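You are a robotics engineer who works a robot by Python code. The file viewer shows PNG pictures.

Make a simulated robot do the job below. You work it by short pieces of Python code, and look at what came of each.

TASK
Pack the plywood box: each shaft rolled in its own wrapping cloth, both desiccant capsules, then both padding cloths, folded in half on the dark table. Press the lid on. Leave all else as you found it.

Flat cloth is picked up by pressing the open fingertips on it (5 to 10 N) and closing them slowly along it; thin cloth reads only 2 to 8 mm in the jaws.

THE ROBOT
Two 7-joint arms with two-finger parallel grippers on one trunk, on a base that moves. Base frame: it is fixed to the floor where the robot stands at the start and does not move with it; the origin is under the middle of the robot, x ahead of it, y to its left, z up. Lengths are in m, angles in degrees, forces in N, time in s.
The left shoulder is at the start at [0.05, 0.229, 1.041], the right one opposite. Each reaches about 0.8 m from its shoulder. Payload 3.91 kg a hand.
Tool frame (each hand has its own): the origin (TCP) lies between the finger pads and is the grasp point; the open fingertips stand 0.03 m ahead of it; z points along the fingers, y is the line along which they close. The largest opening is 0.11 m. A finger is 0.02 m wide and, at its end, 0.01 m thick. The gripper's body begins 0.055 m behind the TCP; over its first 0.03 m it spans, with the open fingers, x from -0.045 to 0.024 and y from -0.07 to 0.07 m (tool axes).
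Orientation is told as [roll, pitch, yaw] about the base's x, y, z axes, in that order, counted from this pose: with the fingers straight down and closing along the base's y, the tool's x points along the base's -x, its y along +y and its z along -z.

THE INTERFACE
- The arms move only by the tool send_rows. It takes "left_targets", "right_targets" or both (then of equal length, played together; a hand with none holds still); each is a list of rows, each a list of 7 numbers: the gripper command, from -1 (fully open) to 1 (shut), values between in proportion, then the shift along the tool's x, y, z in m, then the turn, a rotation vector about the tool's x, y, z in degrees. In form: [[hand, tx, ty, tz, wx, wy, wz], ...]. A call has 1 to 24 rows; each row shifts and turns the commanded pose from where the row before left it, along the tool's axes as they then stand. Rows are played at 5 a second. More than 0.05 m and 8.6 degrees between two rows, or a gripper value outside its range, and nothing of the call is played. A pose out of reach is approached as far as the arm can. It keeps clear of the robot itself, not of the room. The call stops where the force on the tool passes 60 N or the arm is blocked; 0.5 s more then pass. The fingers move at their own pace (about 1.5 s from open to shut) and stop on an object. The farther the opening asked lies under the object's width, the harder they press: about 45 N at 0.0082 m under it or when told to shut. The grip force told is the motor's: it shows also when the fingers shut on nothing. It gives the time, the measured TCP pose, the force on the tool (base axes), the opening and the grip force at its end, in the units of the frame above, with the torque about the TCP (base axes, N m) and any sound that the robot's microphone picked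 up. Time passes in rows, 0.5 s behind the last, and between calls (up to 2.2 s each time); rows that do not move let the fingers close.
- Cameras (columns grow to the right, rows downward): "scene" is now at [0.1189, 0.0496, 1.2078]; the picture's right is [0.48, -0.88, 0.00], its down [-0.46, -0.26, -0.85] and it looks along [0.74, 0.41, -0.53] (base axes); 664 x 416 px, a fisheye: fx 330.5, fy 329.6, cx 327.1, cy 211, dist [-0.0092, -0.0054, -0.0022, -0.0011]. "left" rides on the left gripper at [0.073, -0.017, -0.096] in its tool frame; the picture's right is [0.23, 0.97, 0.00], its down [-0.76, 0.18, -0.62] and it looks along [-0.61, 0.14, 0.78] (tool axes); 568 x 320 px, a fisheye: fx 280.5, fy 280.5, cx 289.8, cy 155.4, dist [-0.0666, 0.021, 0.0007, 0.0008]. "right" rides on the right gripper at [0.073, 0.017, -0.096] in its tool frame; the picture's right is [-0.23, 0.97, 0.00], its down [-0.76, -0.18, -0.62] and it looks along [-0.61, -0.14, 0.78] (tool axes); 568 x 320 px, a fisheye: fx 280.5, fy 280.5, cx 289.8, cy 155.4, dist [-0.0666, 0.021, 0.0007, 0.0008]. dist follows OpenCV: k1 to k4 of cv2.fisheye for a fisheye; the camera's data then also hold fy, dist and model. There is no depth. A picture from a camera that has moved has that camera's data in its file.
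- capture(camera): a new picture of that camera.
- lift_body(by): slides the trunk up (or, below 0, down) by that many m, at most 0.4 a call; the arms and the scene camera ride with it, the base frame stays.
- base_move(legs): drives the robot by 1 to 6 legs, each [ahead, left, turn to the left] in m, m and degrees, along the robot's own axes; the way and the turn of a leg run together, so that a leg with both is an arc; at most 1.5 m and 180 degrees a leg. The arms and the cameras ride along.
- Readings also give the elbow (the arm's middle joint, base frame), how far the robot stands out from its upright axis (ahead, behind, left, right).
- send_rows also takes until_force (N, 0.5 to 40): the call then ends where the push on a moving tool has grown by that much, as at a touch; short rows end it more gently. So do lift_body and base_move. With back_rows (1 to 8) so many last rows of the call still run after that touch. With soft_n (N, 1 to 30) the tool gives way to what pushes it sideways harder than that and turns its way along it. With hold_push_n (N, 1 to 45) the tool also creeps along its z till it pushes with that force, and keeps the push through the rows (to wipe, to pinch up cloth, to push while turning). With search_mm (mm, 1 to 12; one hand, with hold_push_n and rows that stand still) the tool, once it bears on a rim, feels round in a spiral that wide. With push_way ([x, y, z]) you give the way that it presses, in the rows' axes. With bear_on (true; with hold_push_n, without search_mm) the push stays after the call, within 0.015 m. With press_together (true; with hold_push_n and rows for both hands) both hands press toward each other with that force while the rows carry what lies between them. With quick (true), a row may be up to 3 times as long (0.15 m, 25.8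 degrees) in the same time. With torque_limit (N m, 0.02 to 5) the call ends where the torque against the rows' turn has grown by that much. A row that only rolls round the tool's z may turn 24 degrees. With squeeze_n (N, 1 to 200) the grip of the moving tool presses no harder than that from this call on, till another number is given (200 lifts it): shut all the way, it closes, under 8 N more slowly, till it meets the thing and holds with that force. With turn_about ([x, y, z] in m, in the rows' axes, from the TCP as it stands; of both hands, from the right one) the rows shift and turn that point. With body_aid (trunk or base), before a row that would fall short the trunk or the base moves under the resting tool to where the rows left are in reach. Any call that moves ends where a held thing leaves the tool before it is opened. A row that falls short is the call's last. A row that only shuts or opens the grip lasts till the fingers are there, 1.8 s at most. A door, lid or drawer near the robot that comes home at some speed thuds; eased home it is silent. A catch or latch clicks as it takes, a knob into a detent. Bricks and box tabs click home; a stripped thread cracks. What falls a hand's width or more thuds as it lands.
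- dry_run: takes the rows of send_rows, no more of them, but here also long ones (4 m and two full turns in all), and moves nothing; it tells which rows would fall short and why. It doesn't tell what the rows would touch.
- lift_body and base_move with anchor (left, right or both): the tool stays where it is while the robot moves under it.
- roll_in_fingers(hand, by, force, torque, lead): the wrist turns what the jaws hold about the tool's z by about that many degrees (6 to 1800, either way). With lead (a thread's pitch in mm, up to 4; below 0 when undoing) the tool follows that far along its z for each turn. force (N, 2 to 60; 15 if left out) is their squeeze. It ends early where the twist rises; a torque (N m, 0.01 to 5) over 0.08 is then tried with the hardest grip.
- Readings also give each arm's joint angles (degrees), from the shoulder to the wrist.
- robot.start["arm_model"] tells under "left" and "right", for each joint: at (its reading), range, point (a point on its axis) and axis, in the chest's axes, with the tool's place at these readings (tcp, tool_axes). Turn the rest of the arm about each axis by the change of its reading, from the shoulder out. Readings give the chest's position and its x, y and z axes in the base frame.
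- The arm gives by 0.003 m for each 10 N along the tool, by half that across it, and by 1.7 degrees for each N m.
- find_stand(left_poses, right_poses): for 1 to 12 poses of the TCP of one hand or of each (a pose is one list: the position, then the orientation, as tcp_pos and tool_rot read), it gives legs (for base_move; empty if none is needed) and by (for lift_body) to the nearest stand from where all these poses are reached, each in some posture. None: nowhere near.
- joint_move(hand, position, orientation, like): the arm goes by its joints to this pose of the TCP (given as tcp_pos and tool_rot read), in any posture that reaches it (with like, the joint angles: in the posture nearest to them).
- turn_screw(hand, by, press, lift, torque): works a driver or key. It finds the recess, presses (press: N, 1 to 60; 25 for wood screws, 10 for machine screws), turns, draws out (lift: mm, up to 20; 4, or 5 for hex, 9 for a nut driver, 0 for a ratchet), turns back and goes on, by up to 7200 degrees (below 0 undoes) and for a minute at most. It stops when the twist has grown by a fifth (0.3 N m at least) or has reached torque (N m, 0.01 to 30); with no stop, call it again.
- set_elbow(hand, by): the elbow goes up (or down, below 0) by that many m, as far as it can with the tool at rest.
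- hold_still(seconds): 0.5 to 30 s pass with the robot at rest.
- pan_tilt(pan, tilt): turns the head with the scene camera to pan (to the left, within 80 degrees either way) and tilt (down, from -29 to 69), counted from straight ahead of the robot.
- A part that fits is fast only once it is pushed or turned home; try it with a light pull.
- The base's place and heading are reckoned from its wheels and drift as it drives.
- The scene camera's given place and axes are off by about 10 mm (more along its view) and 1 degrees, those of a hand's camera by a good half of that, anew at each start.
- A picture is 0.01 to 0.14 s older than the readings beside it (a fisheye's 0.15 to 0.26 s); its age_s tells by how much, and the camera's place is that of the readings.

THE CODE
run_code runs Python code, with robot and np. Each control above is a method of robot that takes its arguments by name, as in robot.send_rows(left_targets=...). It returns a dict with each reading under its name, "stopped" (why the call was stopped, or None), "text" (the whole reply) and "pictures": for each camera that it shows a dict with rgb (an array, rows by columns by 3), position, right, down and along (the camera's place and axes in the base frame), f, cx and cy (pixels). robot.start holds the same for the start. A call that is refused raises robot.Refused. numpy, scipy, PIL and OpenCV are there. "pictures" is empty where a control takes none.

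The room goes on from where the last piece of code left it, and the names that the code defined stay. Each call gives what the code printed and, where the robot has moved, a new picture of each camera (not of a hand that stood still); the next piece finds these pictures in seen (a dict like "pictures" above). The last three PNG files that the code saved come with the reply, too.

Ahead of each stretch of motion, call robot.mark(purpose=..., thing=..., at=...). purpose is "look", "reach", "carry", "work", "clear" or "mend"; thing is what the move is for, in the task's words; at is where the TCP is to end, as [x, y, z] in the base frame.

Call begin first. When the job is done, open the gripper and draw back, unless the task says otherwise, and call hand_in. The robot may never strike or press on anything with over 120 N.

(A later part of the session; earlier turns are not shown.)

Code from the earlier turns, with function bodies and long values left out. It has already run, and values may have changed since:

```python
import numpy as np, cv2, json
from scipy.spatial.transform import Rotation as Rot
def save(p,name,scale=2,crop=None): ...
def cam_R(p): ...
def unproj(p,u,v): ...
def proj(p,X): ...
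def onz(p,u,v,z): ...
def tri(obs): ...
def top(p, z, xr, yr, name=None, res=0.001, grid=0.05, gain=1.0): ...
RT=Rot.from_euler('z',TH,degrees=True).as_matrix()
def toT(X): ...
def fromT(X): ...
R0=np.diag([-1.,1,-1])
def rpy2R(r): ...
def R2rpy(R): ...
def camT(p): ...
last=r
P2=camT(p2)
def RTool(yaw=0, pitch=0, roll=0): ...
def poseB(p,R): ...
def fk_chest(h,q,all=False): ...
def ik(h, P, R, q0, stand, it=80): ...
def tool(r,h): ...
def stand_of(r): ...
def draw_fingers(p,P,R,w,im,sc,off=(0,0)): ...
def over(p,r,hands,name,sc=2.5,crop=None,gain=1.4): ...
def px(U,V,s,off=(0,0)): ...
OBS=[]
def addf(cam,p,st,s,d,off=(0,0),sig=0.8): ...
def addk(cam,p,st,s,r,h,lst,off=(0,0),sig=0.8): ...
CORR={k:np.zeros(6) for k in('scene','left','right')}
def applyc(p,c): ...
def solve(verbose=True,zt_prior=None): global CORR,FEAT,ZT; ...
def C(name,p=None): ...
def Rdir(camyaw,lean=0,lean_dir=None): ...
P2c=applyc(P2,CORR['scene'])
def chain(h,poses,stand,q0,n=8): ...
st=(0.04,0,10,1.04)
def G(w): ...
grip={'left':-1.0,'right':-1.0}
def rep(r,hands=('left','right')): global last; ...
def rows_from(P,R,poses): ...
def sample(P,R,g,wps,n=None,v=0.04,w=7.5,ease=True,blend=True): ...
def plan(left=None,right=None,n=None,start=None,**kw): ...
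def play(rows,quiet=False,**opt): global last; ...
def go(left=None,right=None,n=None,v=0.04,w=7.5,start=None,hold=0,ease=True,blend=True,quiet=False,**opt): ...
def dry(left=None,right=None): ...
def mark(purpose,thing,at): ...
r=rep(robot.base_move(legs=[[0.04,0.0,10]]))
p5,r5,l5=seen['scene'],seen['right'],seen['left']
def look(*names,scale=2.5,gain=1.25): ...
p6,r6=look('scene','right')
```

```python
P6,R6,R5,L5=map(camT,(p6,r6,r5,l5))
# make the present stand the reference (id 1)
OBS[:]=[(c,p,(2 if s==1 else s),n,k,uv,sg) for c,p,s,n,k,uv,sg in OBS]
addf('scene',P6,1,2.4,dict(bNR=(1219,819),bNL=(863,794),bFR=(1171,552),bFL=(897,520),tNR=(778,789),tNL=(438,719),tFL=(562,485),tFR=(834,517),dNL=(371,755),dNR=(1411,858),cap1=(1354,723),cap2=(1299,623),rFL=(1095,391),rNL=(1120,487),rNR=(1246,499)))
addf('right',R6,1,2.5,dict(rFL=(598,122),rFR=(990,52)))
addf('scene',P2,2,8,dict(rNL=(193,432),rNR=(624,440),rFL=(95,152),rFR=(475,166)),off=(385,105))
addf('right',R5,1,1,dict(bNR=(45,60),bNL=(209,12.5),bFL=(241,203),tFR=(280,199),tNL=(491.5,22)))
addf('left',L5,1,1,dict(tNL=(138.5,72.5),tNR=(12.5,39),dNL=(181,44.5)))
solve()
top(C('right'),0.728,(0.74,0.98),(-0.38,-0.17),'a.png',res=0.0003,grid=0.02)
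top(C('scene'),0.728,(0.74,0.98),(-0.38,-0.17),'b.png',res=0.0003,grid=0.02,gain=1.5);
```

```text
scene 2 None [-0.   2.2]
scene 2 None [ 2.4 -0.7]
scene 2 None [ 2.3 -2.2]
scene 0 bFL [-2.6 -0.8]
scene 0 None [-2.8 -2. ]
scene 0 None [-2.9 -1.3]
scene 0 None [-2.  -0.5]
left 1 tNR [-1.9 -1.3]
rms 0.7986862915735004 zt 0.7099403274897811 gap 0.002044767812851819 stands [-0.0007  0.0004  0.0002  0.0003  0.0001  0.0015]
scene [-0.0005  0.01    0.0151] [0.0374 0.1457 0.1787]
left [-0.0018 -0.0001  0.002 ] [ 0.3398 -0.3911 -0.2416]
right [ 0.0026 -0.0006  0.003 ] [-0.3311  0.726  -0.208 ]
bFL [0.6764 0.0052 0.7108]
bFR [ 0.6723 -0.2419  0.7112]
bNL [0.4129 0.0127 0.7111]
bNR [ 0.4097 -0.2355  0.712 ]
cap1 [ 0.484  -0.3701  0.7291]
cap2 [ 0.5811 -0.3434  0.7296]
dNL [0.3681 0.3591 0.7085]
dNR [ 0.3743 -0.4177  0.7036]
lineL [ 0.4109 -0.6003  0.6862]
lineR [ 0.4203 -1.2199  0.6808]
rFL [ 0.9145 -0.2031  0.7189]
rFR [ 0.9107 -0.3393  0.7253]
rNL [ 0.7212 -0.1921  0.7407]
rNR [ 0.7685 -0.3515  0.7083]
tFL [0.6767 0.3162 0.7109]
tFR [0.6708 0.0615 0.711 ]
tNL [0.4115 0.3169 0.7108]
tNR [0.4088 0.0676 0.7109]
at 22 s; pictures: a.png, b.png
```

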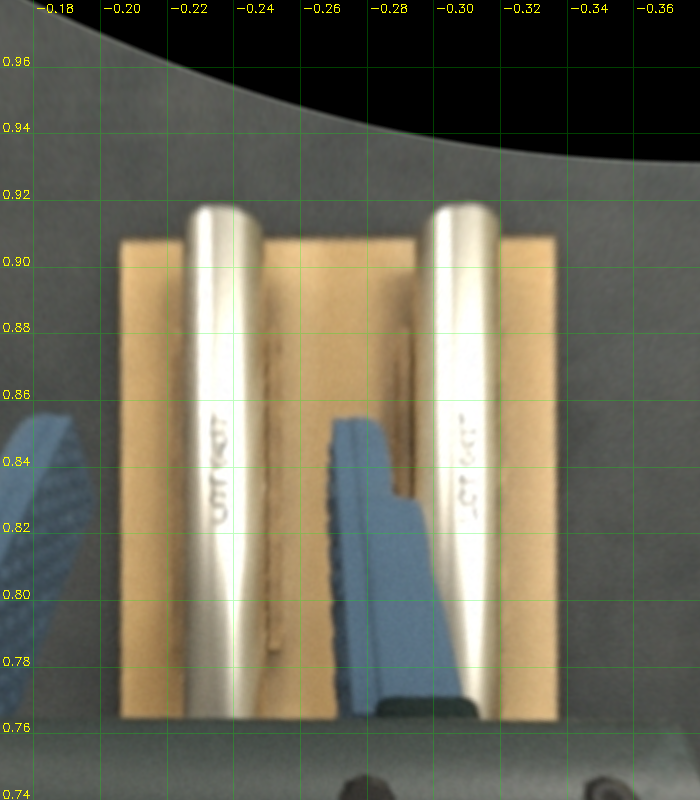

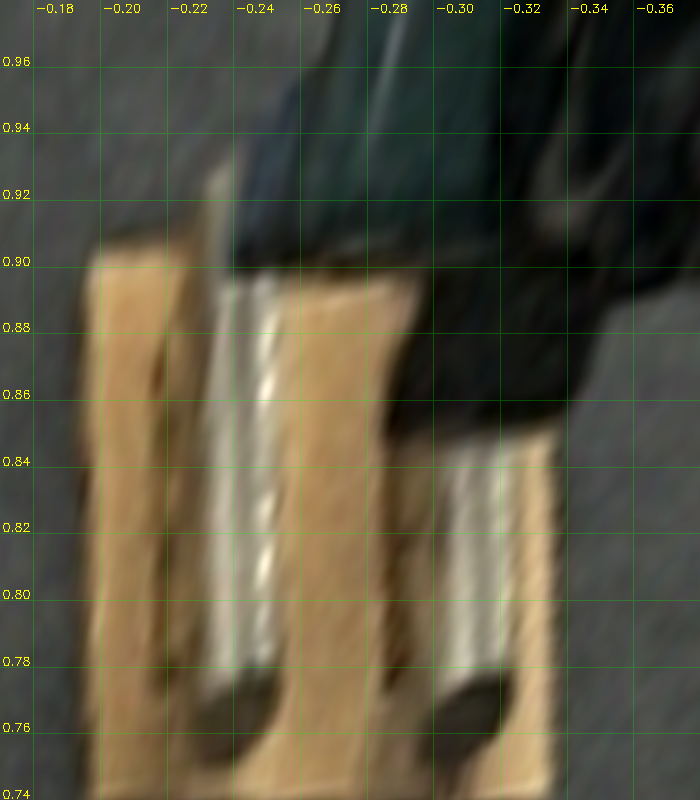

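```python
OBS[:]=[o for o in OBS if o[3] not in('rNL','rNR')]; solve(False)
def tcp_from_tip(tip,R,e=0.03): return np.array(tip,float)-R[:,2]*e
Rg=Rdir(0,48)
mark('reach','first shaft',tcp_from_tip([0.842,-0.237,0.728],Rg))
go(right=[(tcp_from_tip([0.842,-0.237,0.752],Rg),Rg,G(0.031))],quiet=True)
r=go(right=[(tcp_from_tip([0.842,-0.237,0.720],Rg),Rg,None)],v=0.003,ease=False,until_force=3)
P,R=tool(last,'right'); print('tip',P+R[:,2]*0.03,'low corner',P+R@[-0.01,0,0.03])
look('right');
```

```text
STOPPED: stopped in row 11 (right hand): the force on the tool changed by as much as was asked; the commanded pose now lies on the row's line, as far along as the tool got
right P [ 0.8191 -0.237   0.7489] z [ 0.74 -0.   -0.67] x [ 0.67 -0.    0.74] F [-0.1 -0.5  0.3] w 0.0307 gf 0.0 q [63, 33, -66, 48, -139, 39, 36] el [ 0.4  -0.33  0.93]
  > right joints allow a turn about the tool's z of: [160.0, -240.0]
  > stopped in row 11 (right hand): the force on the tool changed by as much as was asked; the commanded pose now lies on the row's line, as far along as the tool got
tip [ 0.8414 -0.2371  0.7288] low corner [ 0.8347 -0.2371  0.7214]
at 26 s; pictures: scene, right, right.png
```

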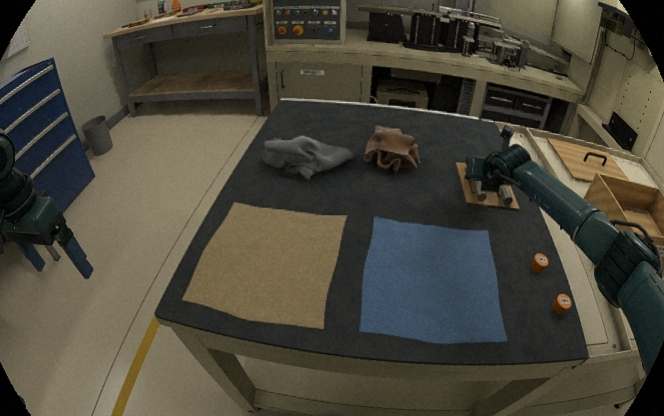

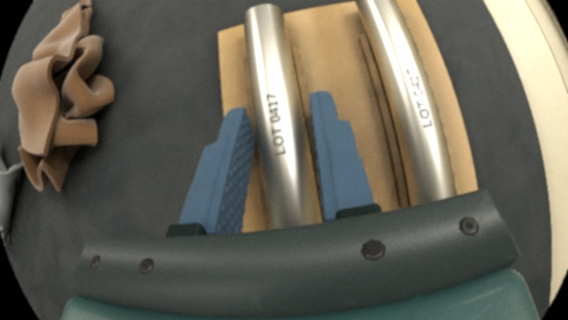

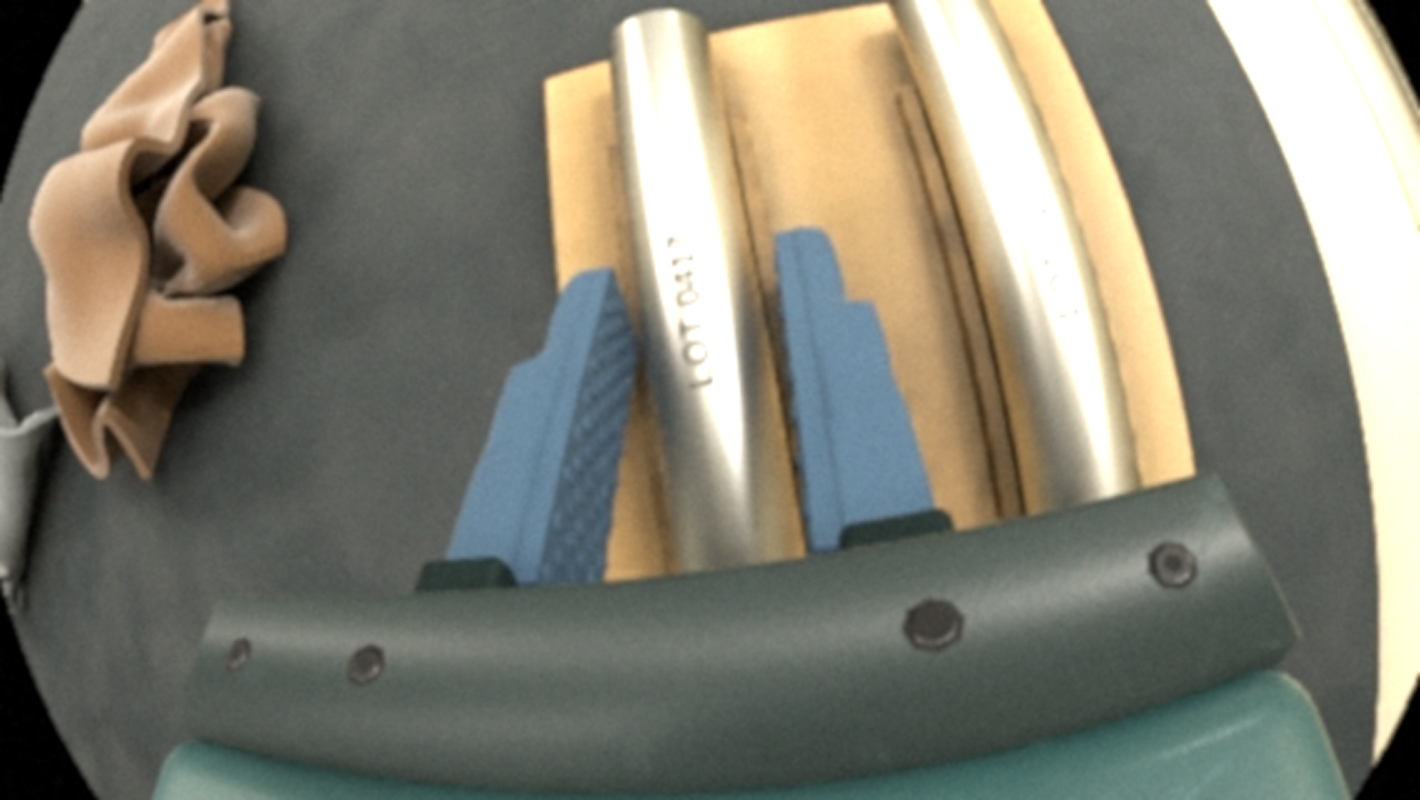

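```python
def hold(h,g,n=1,**opt):
    hs=[h] if isinstance(h,str) else h
    return play({k:[[g,0,0,0,0,0,0]]*n for k in hs},**opt)
hold('right',1.0,2)
P,R=tool(last,'right')
if 0.017<last['right_gripper_width']<0.026:
    mark('carry','first shaft',P+[-0.02,0,0.05])
    go(right=[(P+[-0.003,0,0.02],R,1),(P+[-0.02,0,0.05],R,1)],v=0.02)
look('right');
```

```text
right P [ 0.819  -0.2371  0.7489] z [ 0.74 -0.   -0.67] x [0.67 0.   0.74] F [-0.8  0.2  1.5] w 0.0242 gf 45.0 q [63, 33, -66, 48, -138, 39, 36] el [ 0.4  -0.33  0.93]
  > right joints allow a turn about the tool's z of: [160.0, -240.0]
right P [ 0.7991 -0.2379  0.7975] z [ 0.74 -0.01 -0.67] x [ 0.67 -0.    0.74] F [ 0.3 -0.3 -5.9] w 0.0242 gf 45.0 q [64, 40, -65, 63, -139, 48, 40] el [ 0.39 -0.36  0.94]
  > right joints allow a turn about the tool's z of: [160.0, -250.0]
at 28 s; pictures: scene, right, right.png
```

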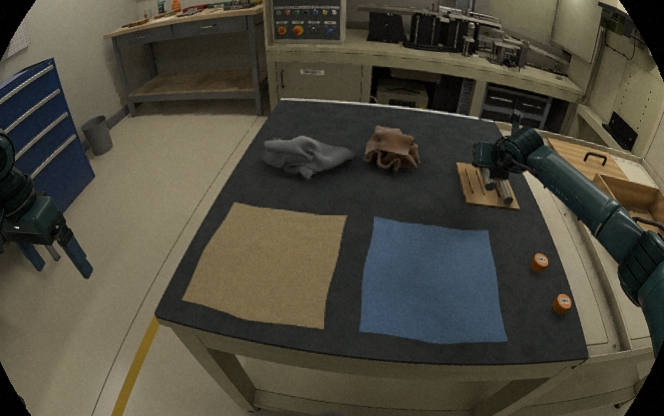

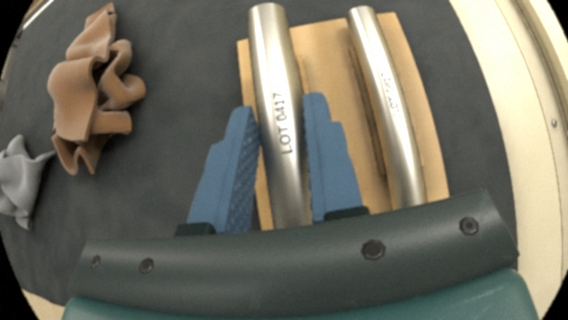

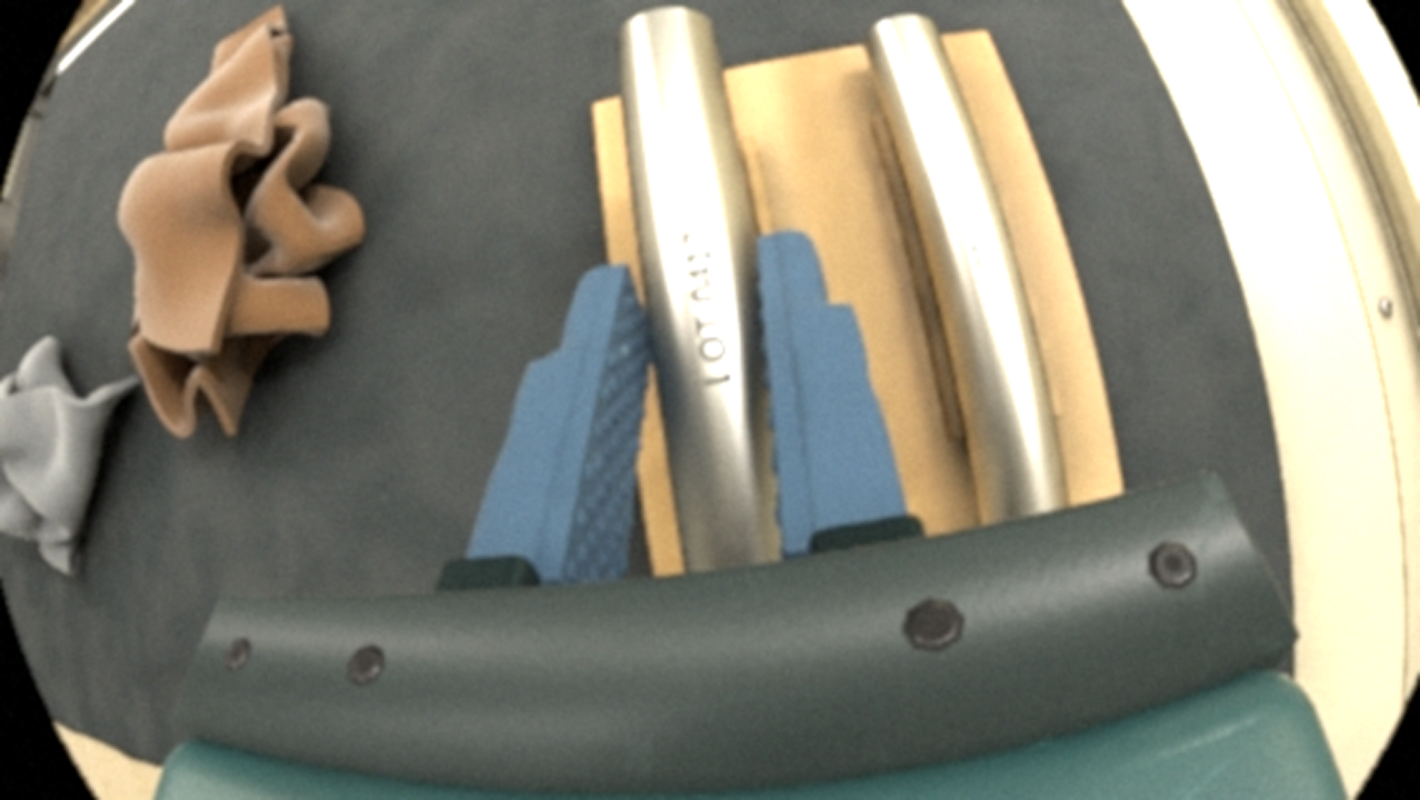

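```python
print(np.array(last['right_torque'])@RT)
Rp=Rdir(90,48)
tip=np.array([0.499,-0.112,0.726])
mark('carry','first shaft onto the blue wrapping cloth',tcp_from_tip(tip,Rp))
go(right=[(tcp_from_tip([0.66,-0.17,0.81],Rdir(45,48)),Rdir(45,48),None),(tcp_from_tip(tip+[0,0,0.045],Rp),Rp,None),(tcp_from_tip(tip+[0,0,0.015],Rp),Rp,None)],v=0.032)
look('scene','right');
```

```text
[0.0166 0.0783 0.03  ]
right P [ 0.4988 -0.135   0.7601] z [ 0.01  0.74 -0.67] x [-0.    0.67  0.74] F [ 0.2  0.3 -6. ] w 0.0242 gf 45.0 q [45, 67, -64, 105, -68, 49, -64] el [ 0.28 -0.47  0.95]
  > right joints allow a turn about the tool's z of: [240.0, -110.0]
at 31 s; pictures: scene, right, scene.png, right.png
```

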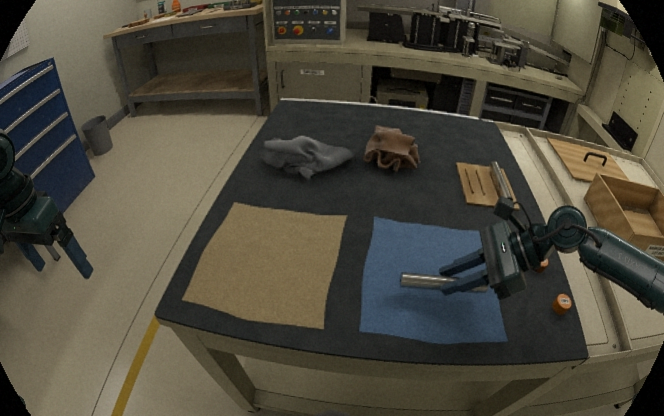

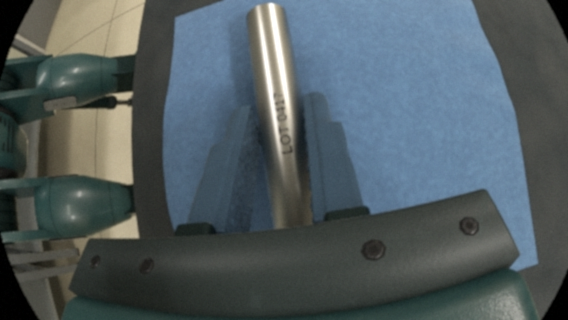

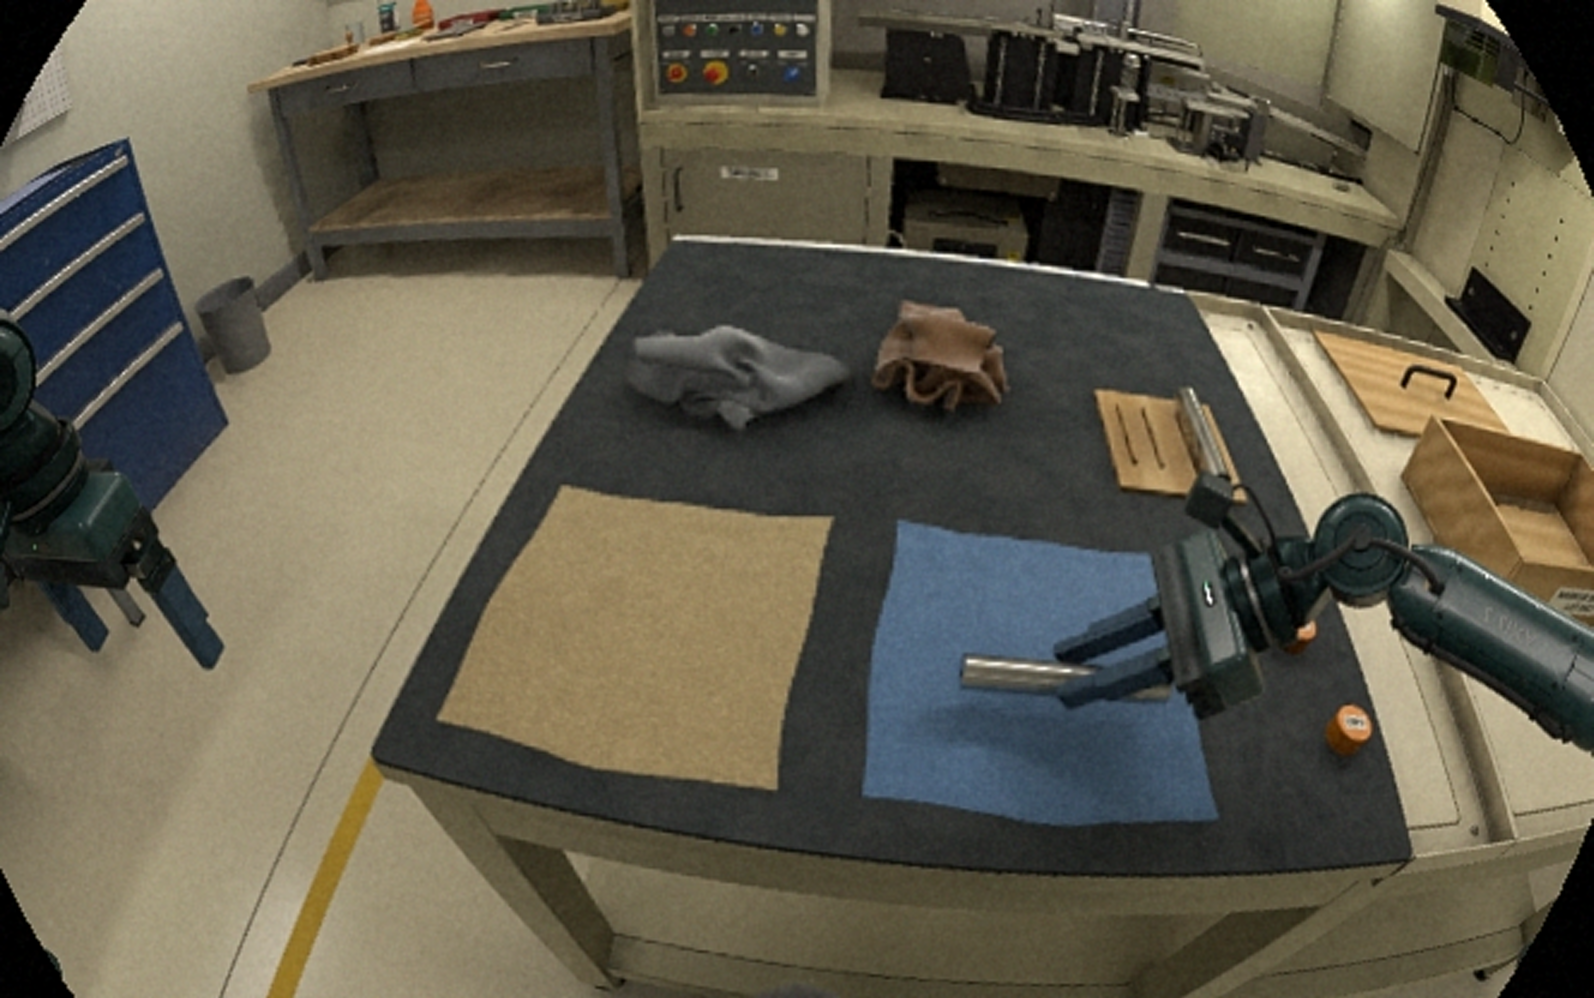

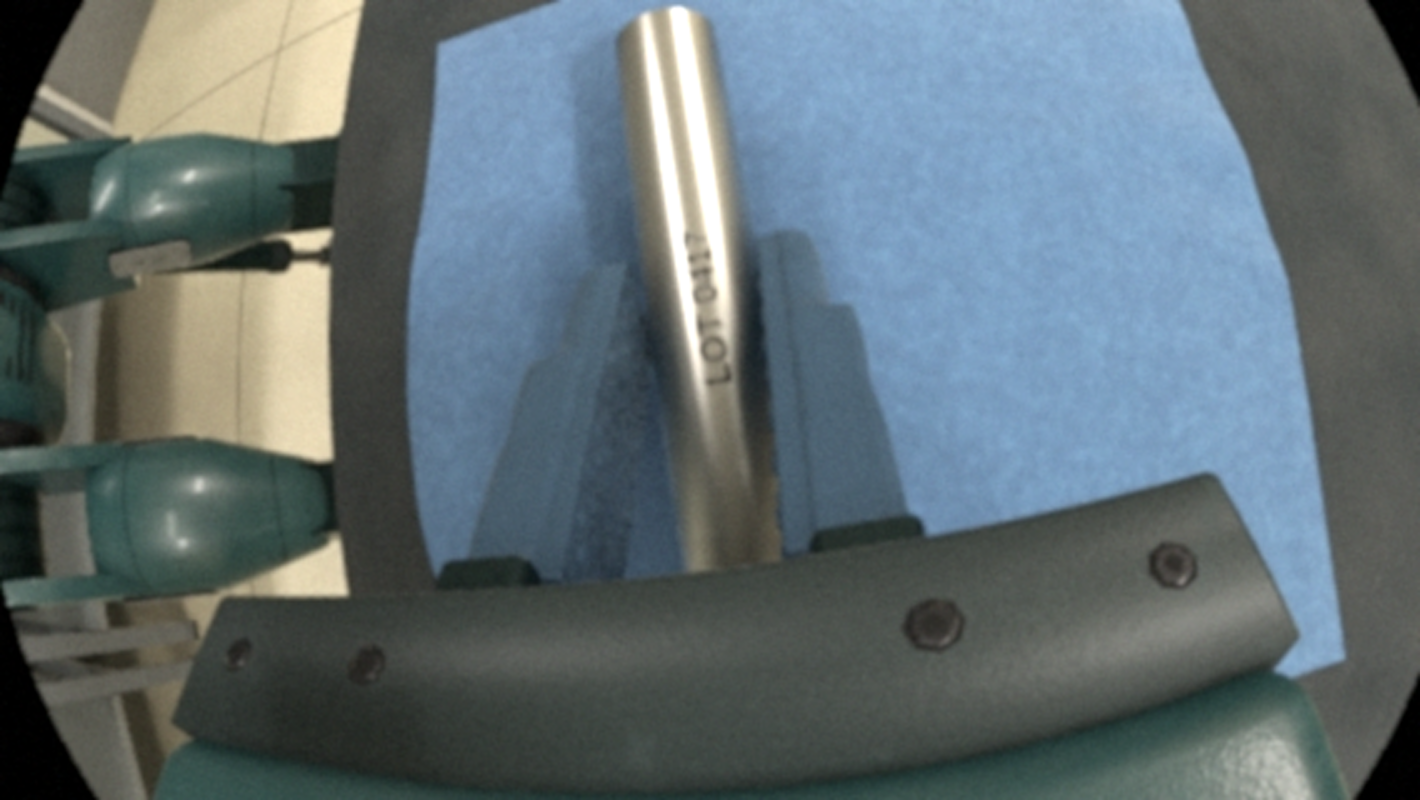

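```python
top(C('scene'),0.739,(0.36,0.72),(-0.3,0.05),'a.png',res=0.0005,grid=0.02,gain=1.4)
P,R=tool(last,'right')
r=go(right=[(P+[0,0,-0.025],R,None)],v=0.002,ease=False,until_force=5.5)
P,R=tool(last,'right'); print('tip',P+R[:,2]*0.03)
```

```text
STOPPED: stopped in row 13 (right hand): the force on the tool changed by as much as was asked; the commanded pose now lies on the row's line, as far along as the tool got
right P [ 0.4994 -0.135   0.7406] z [ 0.01  0.74 -0.67] x [-0.    0.67  0.74] F [-0.3 -0.1 -3.7] w 0.0242 gf 44.9 q [44, 65, -64, 103, -68, 48, -67] el [ 0.28 -0.47  0.94]
  > right joints allow a turn about the tool's z of: [280.0, -110.0]
  > stopped in row 13 (right hand): the force on the tool changed by as much as was asked; the commanded pose now lies on the row's line, as far along as the tool got
tip [ 0.4996 -0.1127  0.7205]
at 34 s; pictures: scene, right, a.png
```

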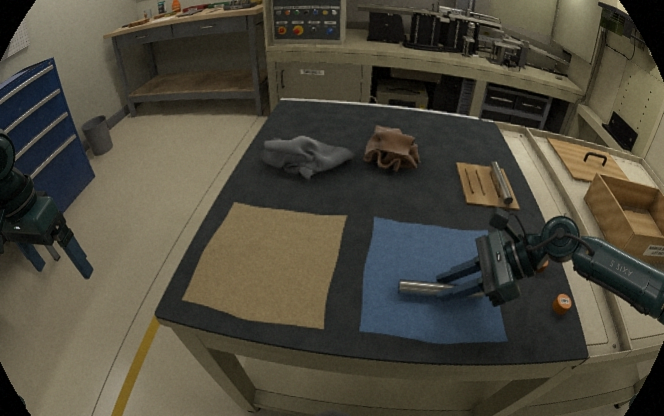

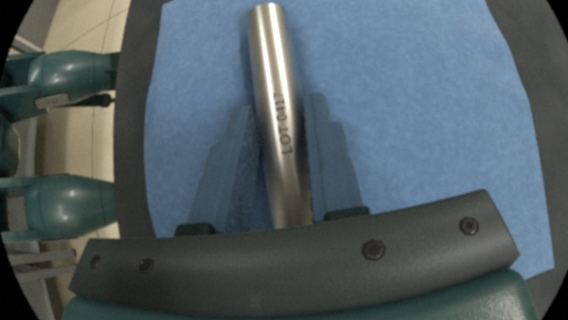

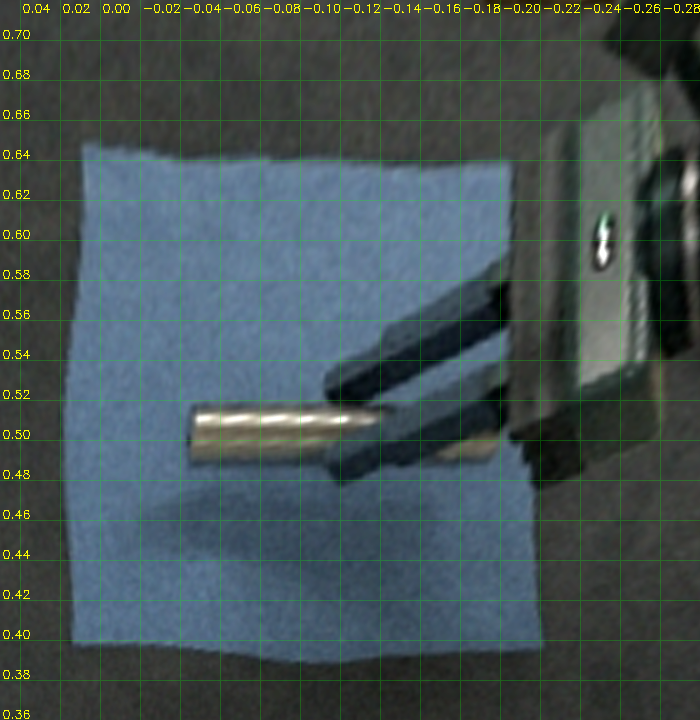

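```python
P,R=tool(last,'right')
Rv=Rdir(90)
WR=[(P+[0,-0.004,0.04],R,None),([0.44,-0.195,0.785],Rv,G(0.028)),([0.428,-0.198,0.755],Rv,None)]
WL=[([0.40,0.2,0.85],Rdir(135),G(0.06)),([0.43,0.0,0.80],Rv,G(0.028)),([0.430,-0.026,0.755],Rv,None)]
t=dry(left=WL,right=WR)
if 'every row' in t:
    mark('clear','first shaft',P+[0,0,0.04])
    hold('right',G(0.036),1,quiet=True)
    mark('reach','near edge of the blue wrapping cloth',[0.428,-0.198,0.755])
    go(left=WL,right=WR)
    look('scene','right','left')
```

```text
DRY: every row is in reach
left P [ 0.4303 -0.0263  0.755 ] z [ 0.  0. -1.] x [-0.  1.  0.] F [0.1 0.1 0.1] w 0.0288 gf 0.1 q [71, 0, -87, 88, 70, -92, -12] el [0.35 0.26 0.94]
right P [ 0.4284 -0.198   0.7551] z [-0. -0. -1.] x [-0.  1. -0.] F [-0.3  0.1 -0.4] w 0.0271 gf 0.0 q [58, 66, -74, 126, -108, 86, -22] el [ 0.3  -0.47  0.97]
  > left joints allow a turn about the tool's z of: [160.0, -200.0]
  > right joints allow a turn about the tool's z of: [210.0, -150.0]
at 38 s; pictures: scene, right, left, scene.png, right.png, left.png
```

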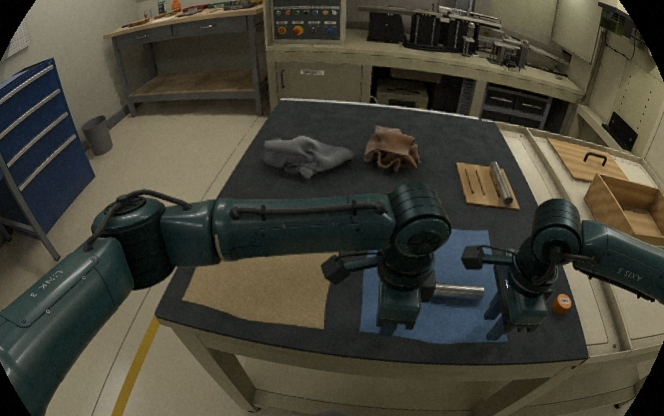

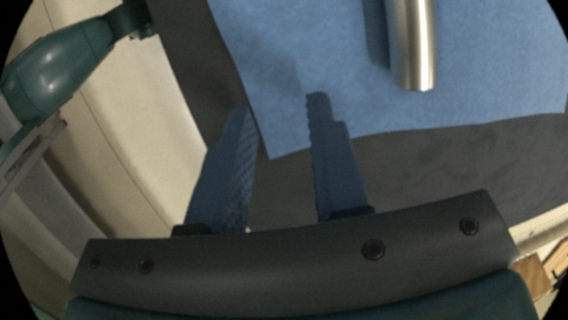

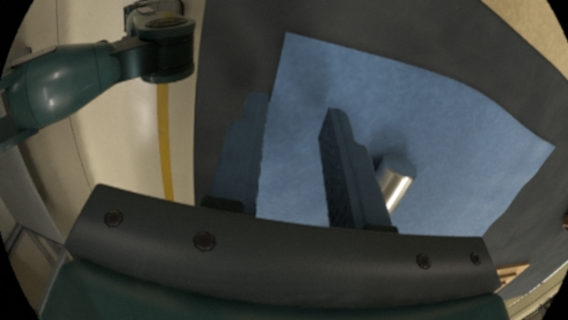

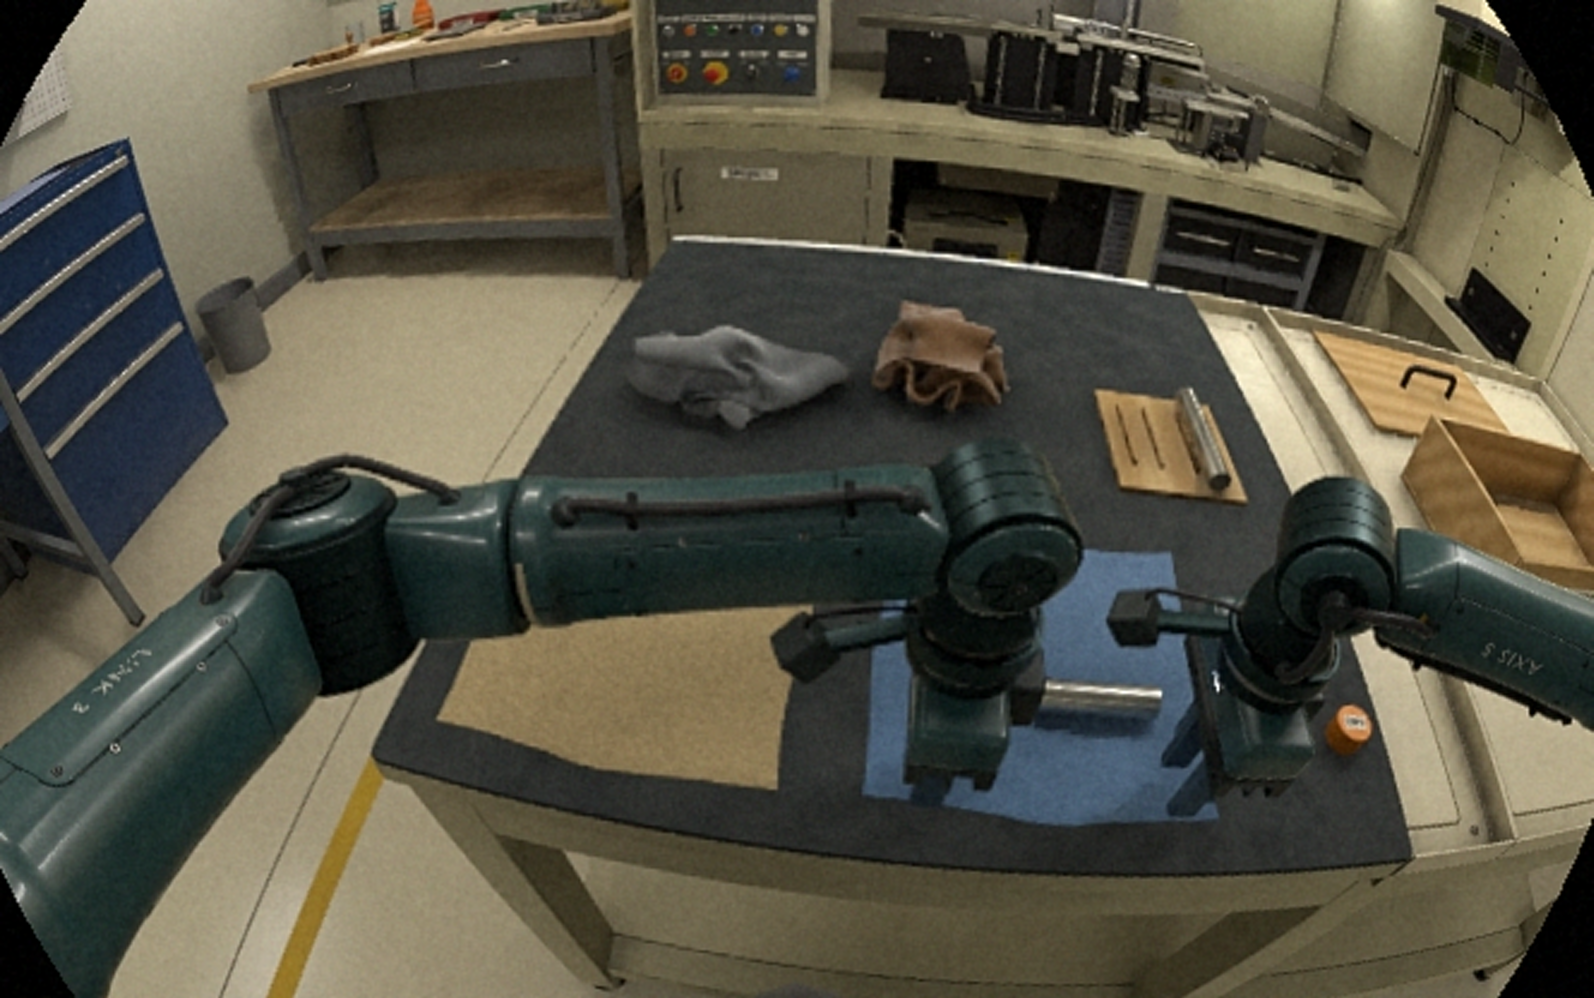

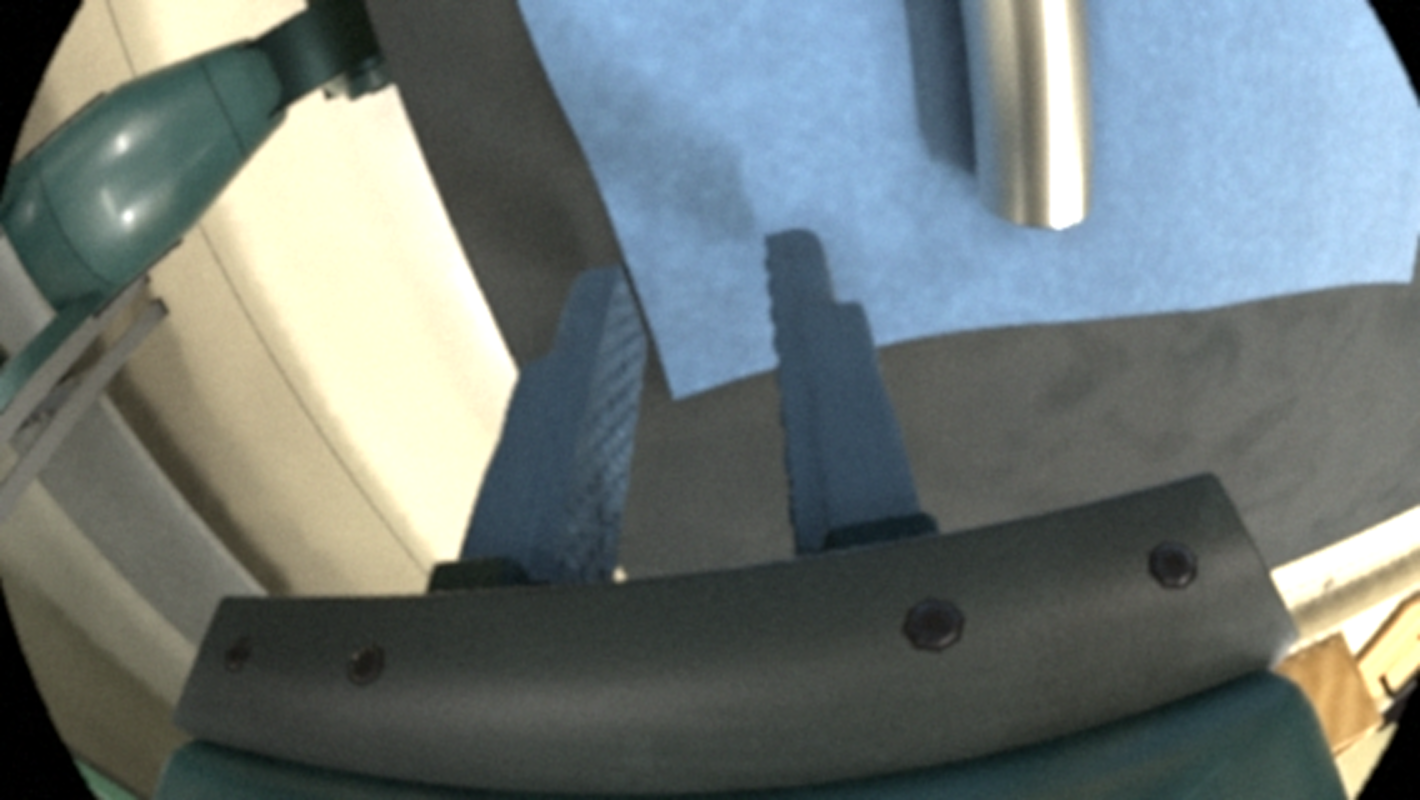

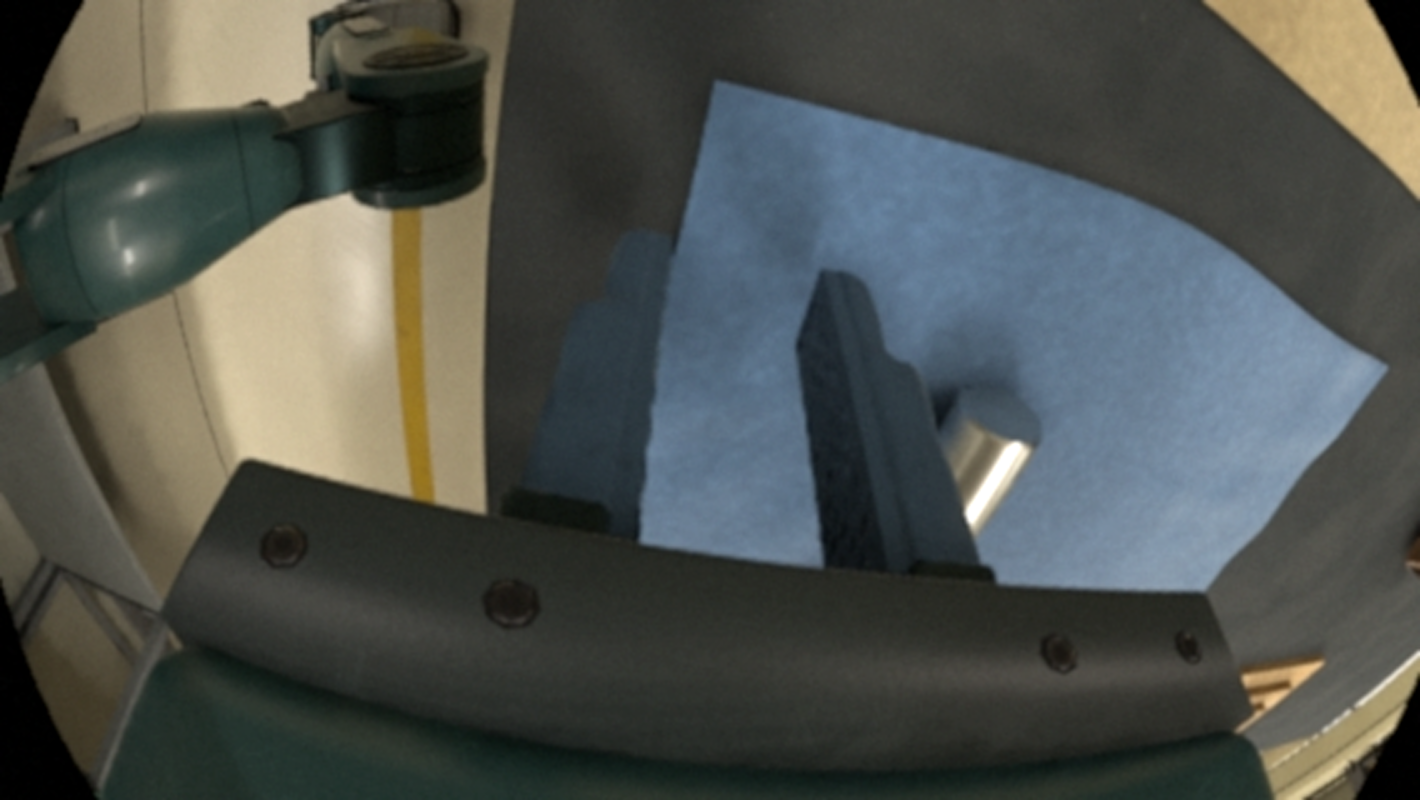

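```python
addf('right',camT(seen['right']),1,2.5,dict(bNR=(673,401),bFR=(1412,283)))
addf('left',camT(seen['left']),1,2.5,dict(bNL=(714,79),bFL=(1388,368)))
addk('right',camT(seen['right']),1,2.5,last,'right',[((1,.01,0),(766,237)),((-1,.01,0),(622,266)),((-1,-.01,0),(647,340))])
addk('left',camT(seen['left']),1,2.5,last,'left',[((1,.01,0),(821,270)),((1,-.01,0),(797,343)),((-1,.01,0),(677,235))])
solve(zt_prior=0.708)
a=top(C('right'),0.709,(0.37,0.57),(-0.27,-0.10),'a.png',res=0.0003,grid=0.01)
b=top(C('left'),0.709,(0.37,0.57),(-0.12,0.05),'b.png',res=0.0003,grid=0.01)
```

```text
scene 2 None [0.1 2.5]
scene 2 None [0.1 2. ]
scene 2 None [ 1.5 -2. ]
scene 0 bFL [-2.7 -1. ]
scene 0 None [-2.1 -1. ]
scene 0 None [-3.1 -1.7]
scene 0 None [-2.4 -0.7]
scene 0 None [-1.9 -0. ]
left 1 tNR [-1.9 -1.3]
rms 0.8821046704582473 zt 0.7084498974557831 gap 0.001591999071321544 stands [-0.0008  0.0024 -0.      0.0001 -0.0002  0.0015]
scene [-0.0006  0.0097  0.0164] [0.0359 0.172  0.1619]
left [-0.0021 -0.0006  0.0035] [ 0.1703 -0.3566 -0.2733]
right [ 0.0026 -0.0016  0.0043] [-0.6176  0.7899 -0.2007]
bFL [0.6792 0.0062 0.7098]
bFR [ 0.6748 -0.2419  0.7098]
bNL [0.4153 0.0129 0.7091]
bNR [ 0.4111 -0.236   0.7107]
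cap1 [ 0.4859 -0.3707  0.7277]
cap2 [ 0.5831 -0.3439  0.7284]
dNL [0.3696 0.3595 0.7072]
dNR [ 0.3761 -0.4185  0.7018]
lineL [ 0.4114 -0.603   0.687 ]
lineR [ 0.4226 -1.2222  0.6795]
rFL [ 0.9139 -0.2033  0.7184]
rFR [ 0.9089 -0.3381  0.7264]
tFL [0.6786 0.3167 0.7095]
tFR [0.6736 0.0618 0.7096]
tNL [0.413  0.3173 0.7094]
tNR [0.4104 0.0678 0.7094]
at 38 s; pictures: a.png, b.png
```

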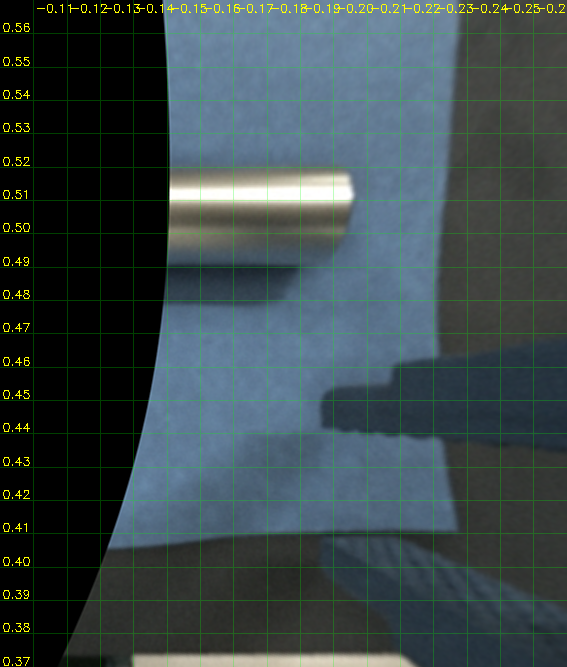

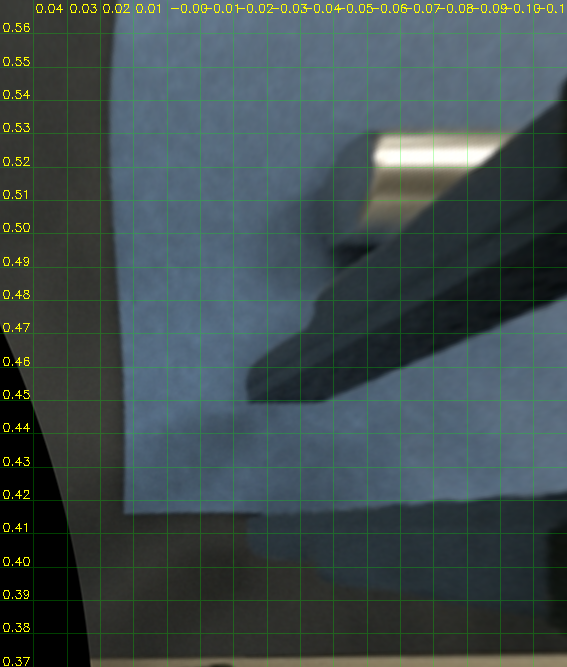

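```python
mark('work','near edge of the blue wrapping cloth',[0.443,-0.195,0.738])
go(left=[([0.4365,-0.028,0.743],Rv,None)],right=[([0.4305,-0.195,0.743],Rv,None)],quiet=True)
def pinch(hands,shift=(0,0,0),push=7,pre=4,steps=None,w_end=0.0):
    rows={}
    for h in hands:
        P,R=tool(last,h); w0=(1-grip[h])/2*0.11; n=steps or max(3,int(w0/0.0045))
        sh=np.array(shift[h] if isinstance(shift,dict) else shift,float); d=list(map(float,R.T@sh/n))
        rows[h]=[[grip[h],0,0,0,0,0,0]]*pre+[[G(w0*(1-(k+1)/n))]+d+[0,0,0] for k in range(n)]+[[1.0,0,0,0,0,0,0]]*2
    N=max(len(x) for x in rows.values())
    for h in rows: rows[h]+=[[1.0,0,0,0,0,0,0]]*(N-len(rows[h]))
    return play(rows,hold_push_n=push)
r=pinch(('left','right'),(0.012,0,0),pre=6)
look('right','left');
```

```text
left P [ 0.4466 -0.0281  0.7429] z [-0.01 -0.01 -1.  ] x [ 0.01  1.   -0.01] F [-5.  -0.8  6.5] w 0.0019 gf 45.0 q [70, -1, -87, 82, 70, -90, -17] el [0.35 0.26 0.94]
right P [ 0.4405 -0.1945  0.7376] z [-0.  0. -1.] x [-0.  1.  0.] F [-4.4  0.   6.8] w 0.0019 gf 44.8 q [57, 64, -75, 122, -110, 85, -24] el [ 0.3  -0.46  0.96]
  > left joints allow a turn about the tool's z of: [150.0, -210.0]
  > right joints allow a turn about the tool's z of: [200.0, -150.0]
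at 43 s; pictures: scene, right, left, right.png, left.png
```

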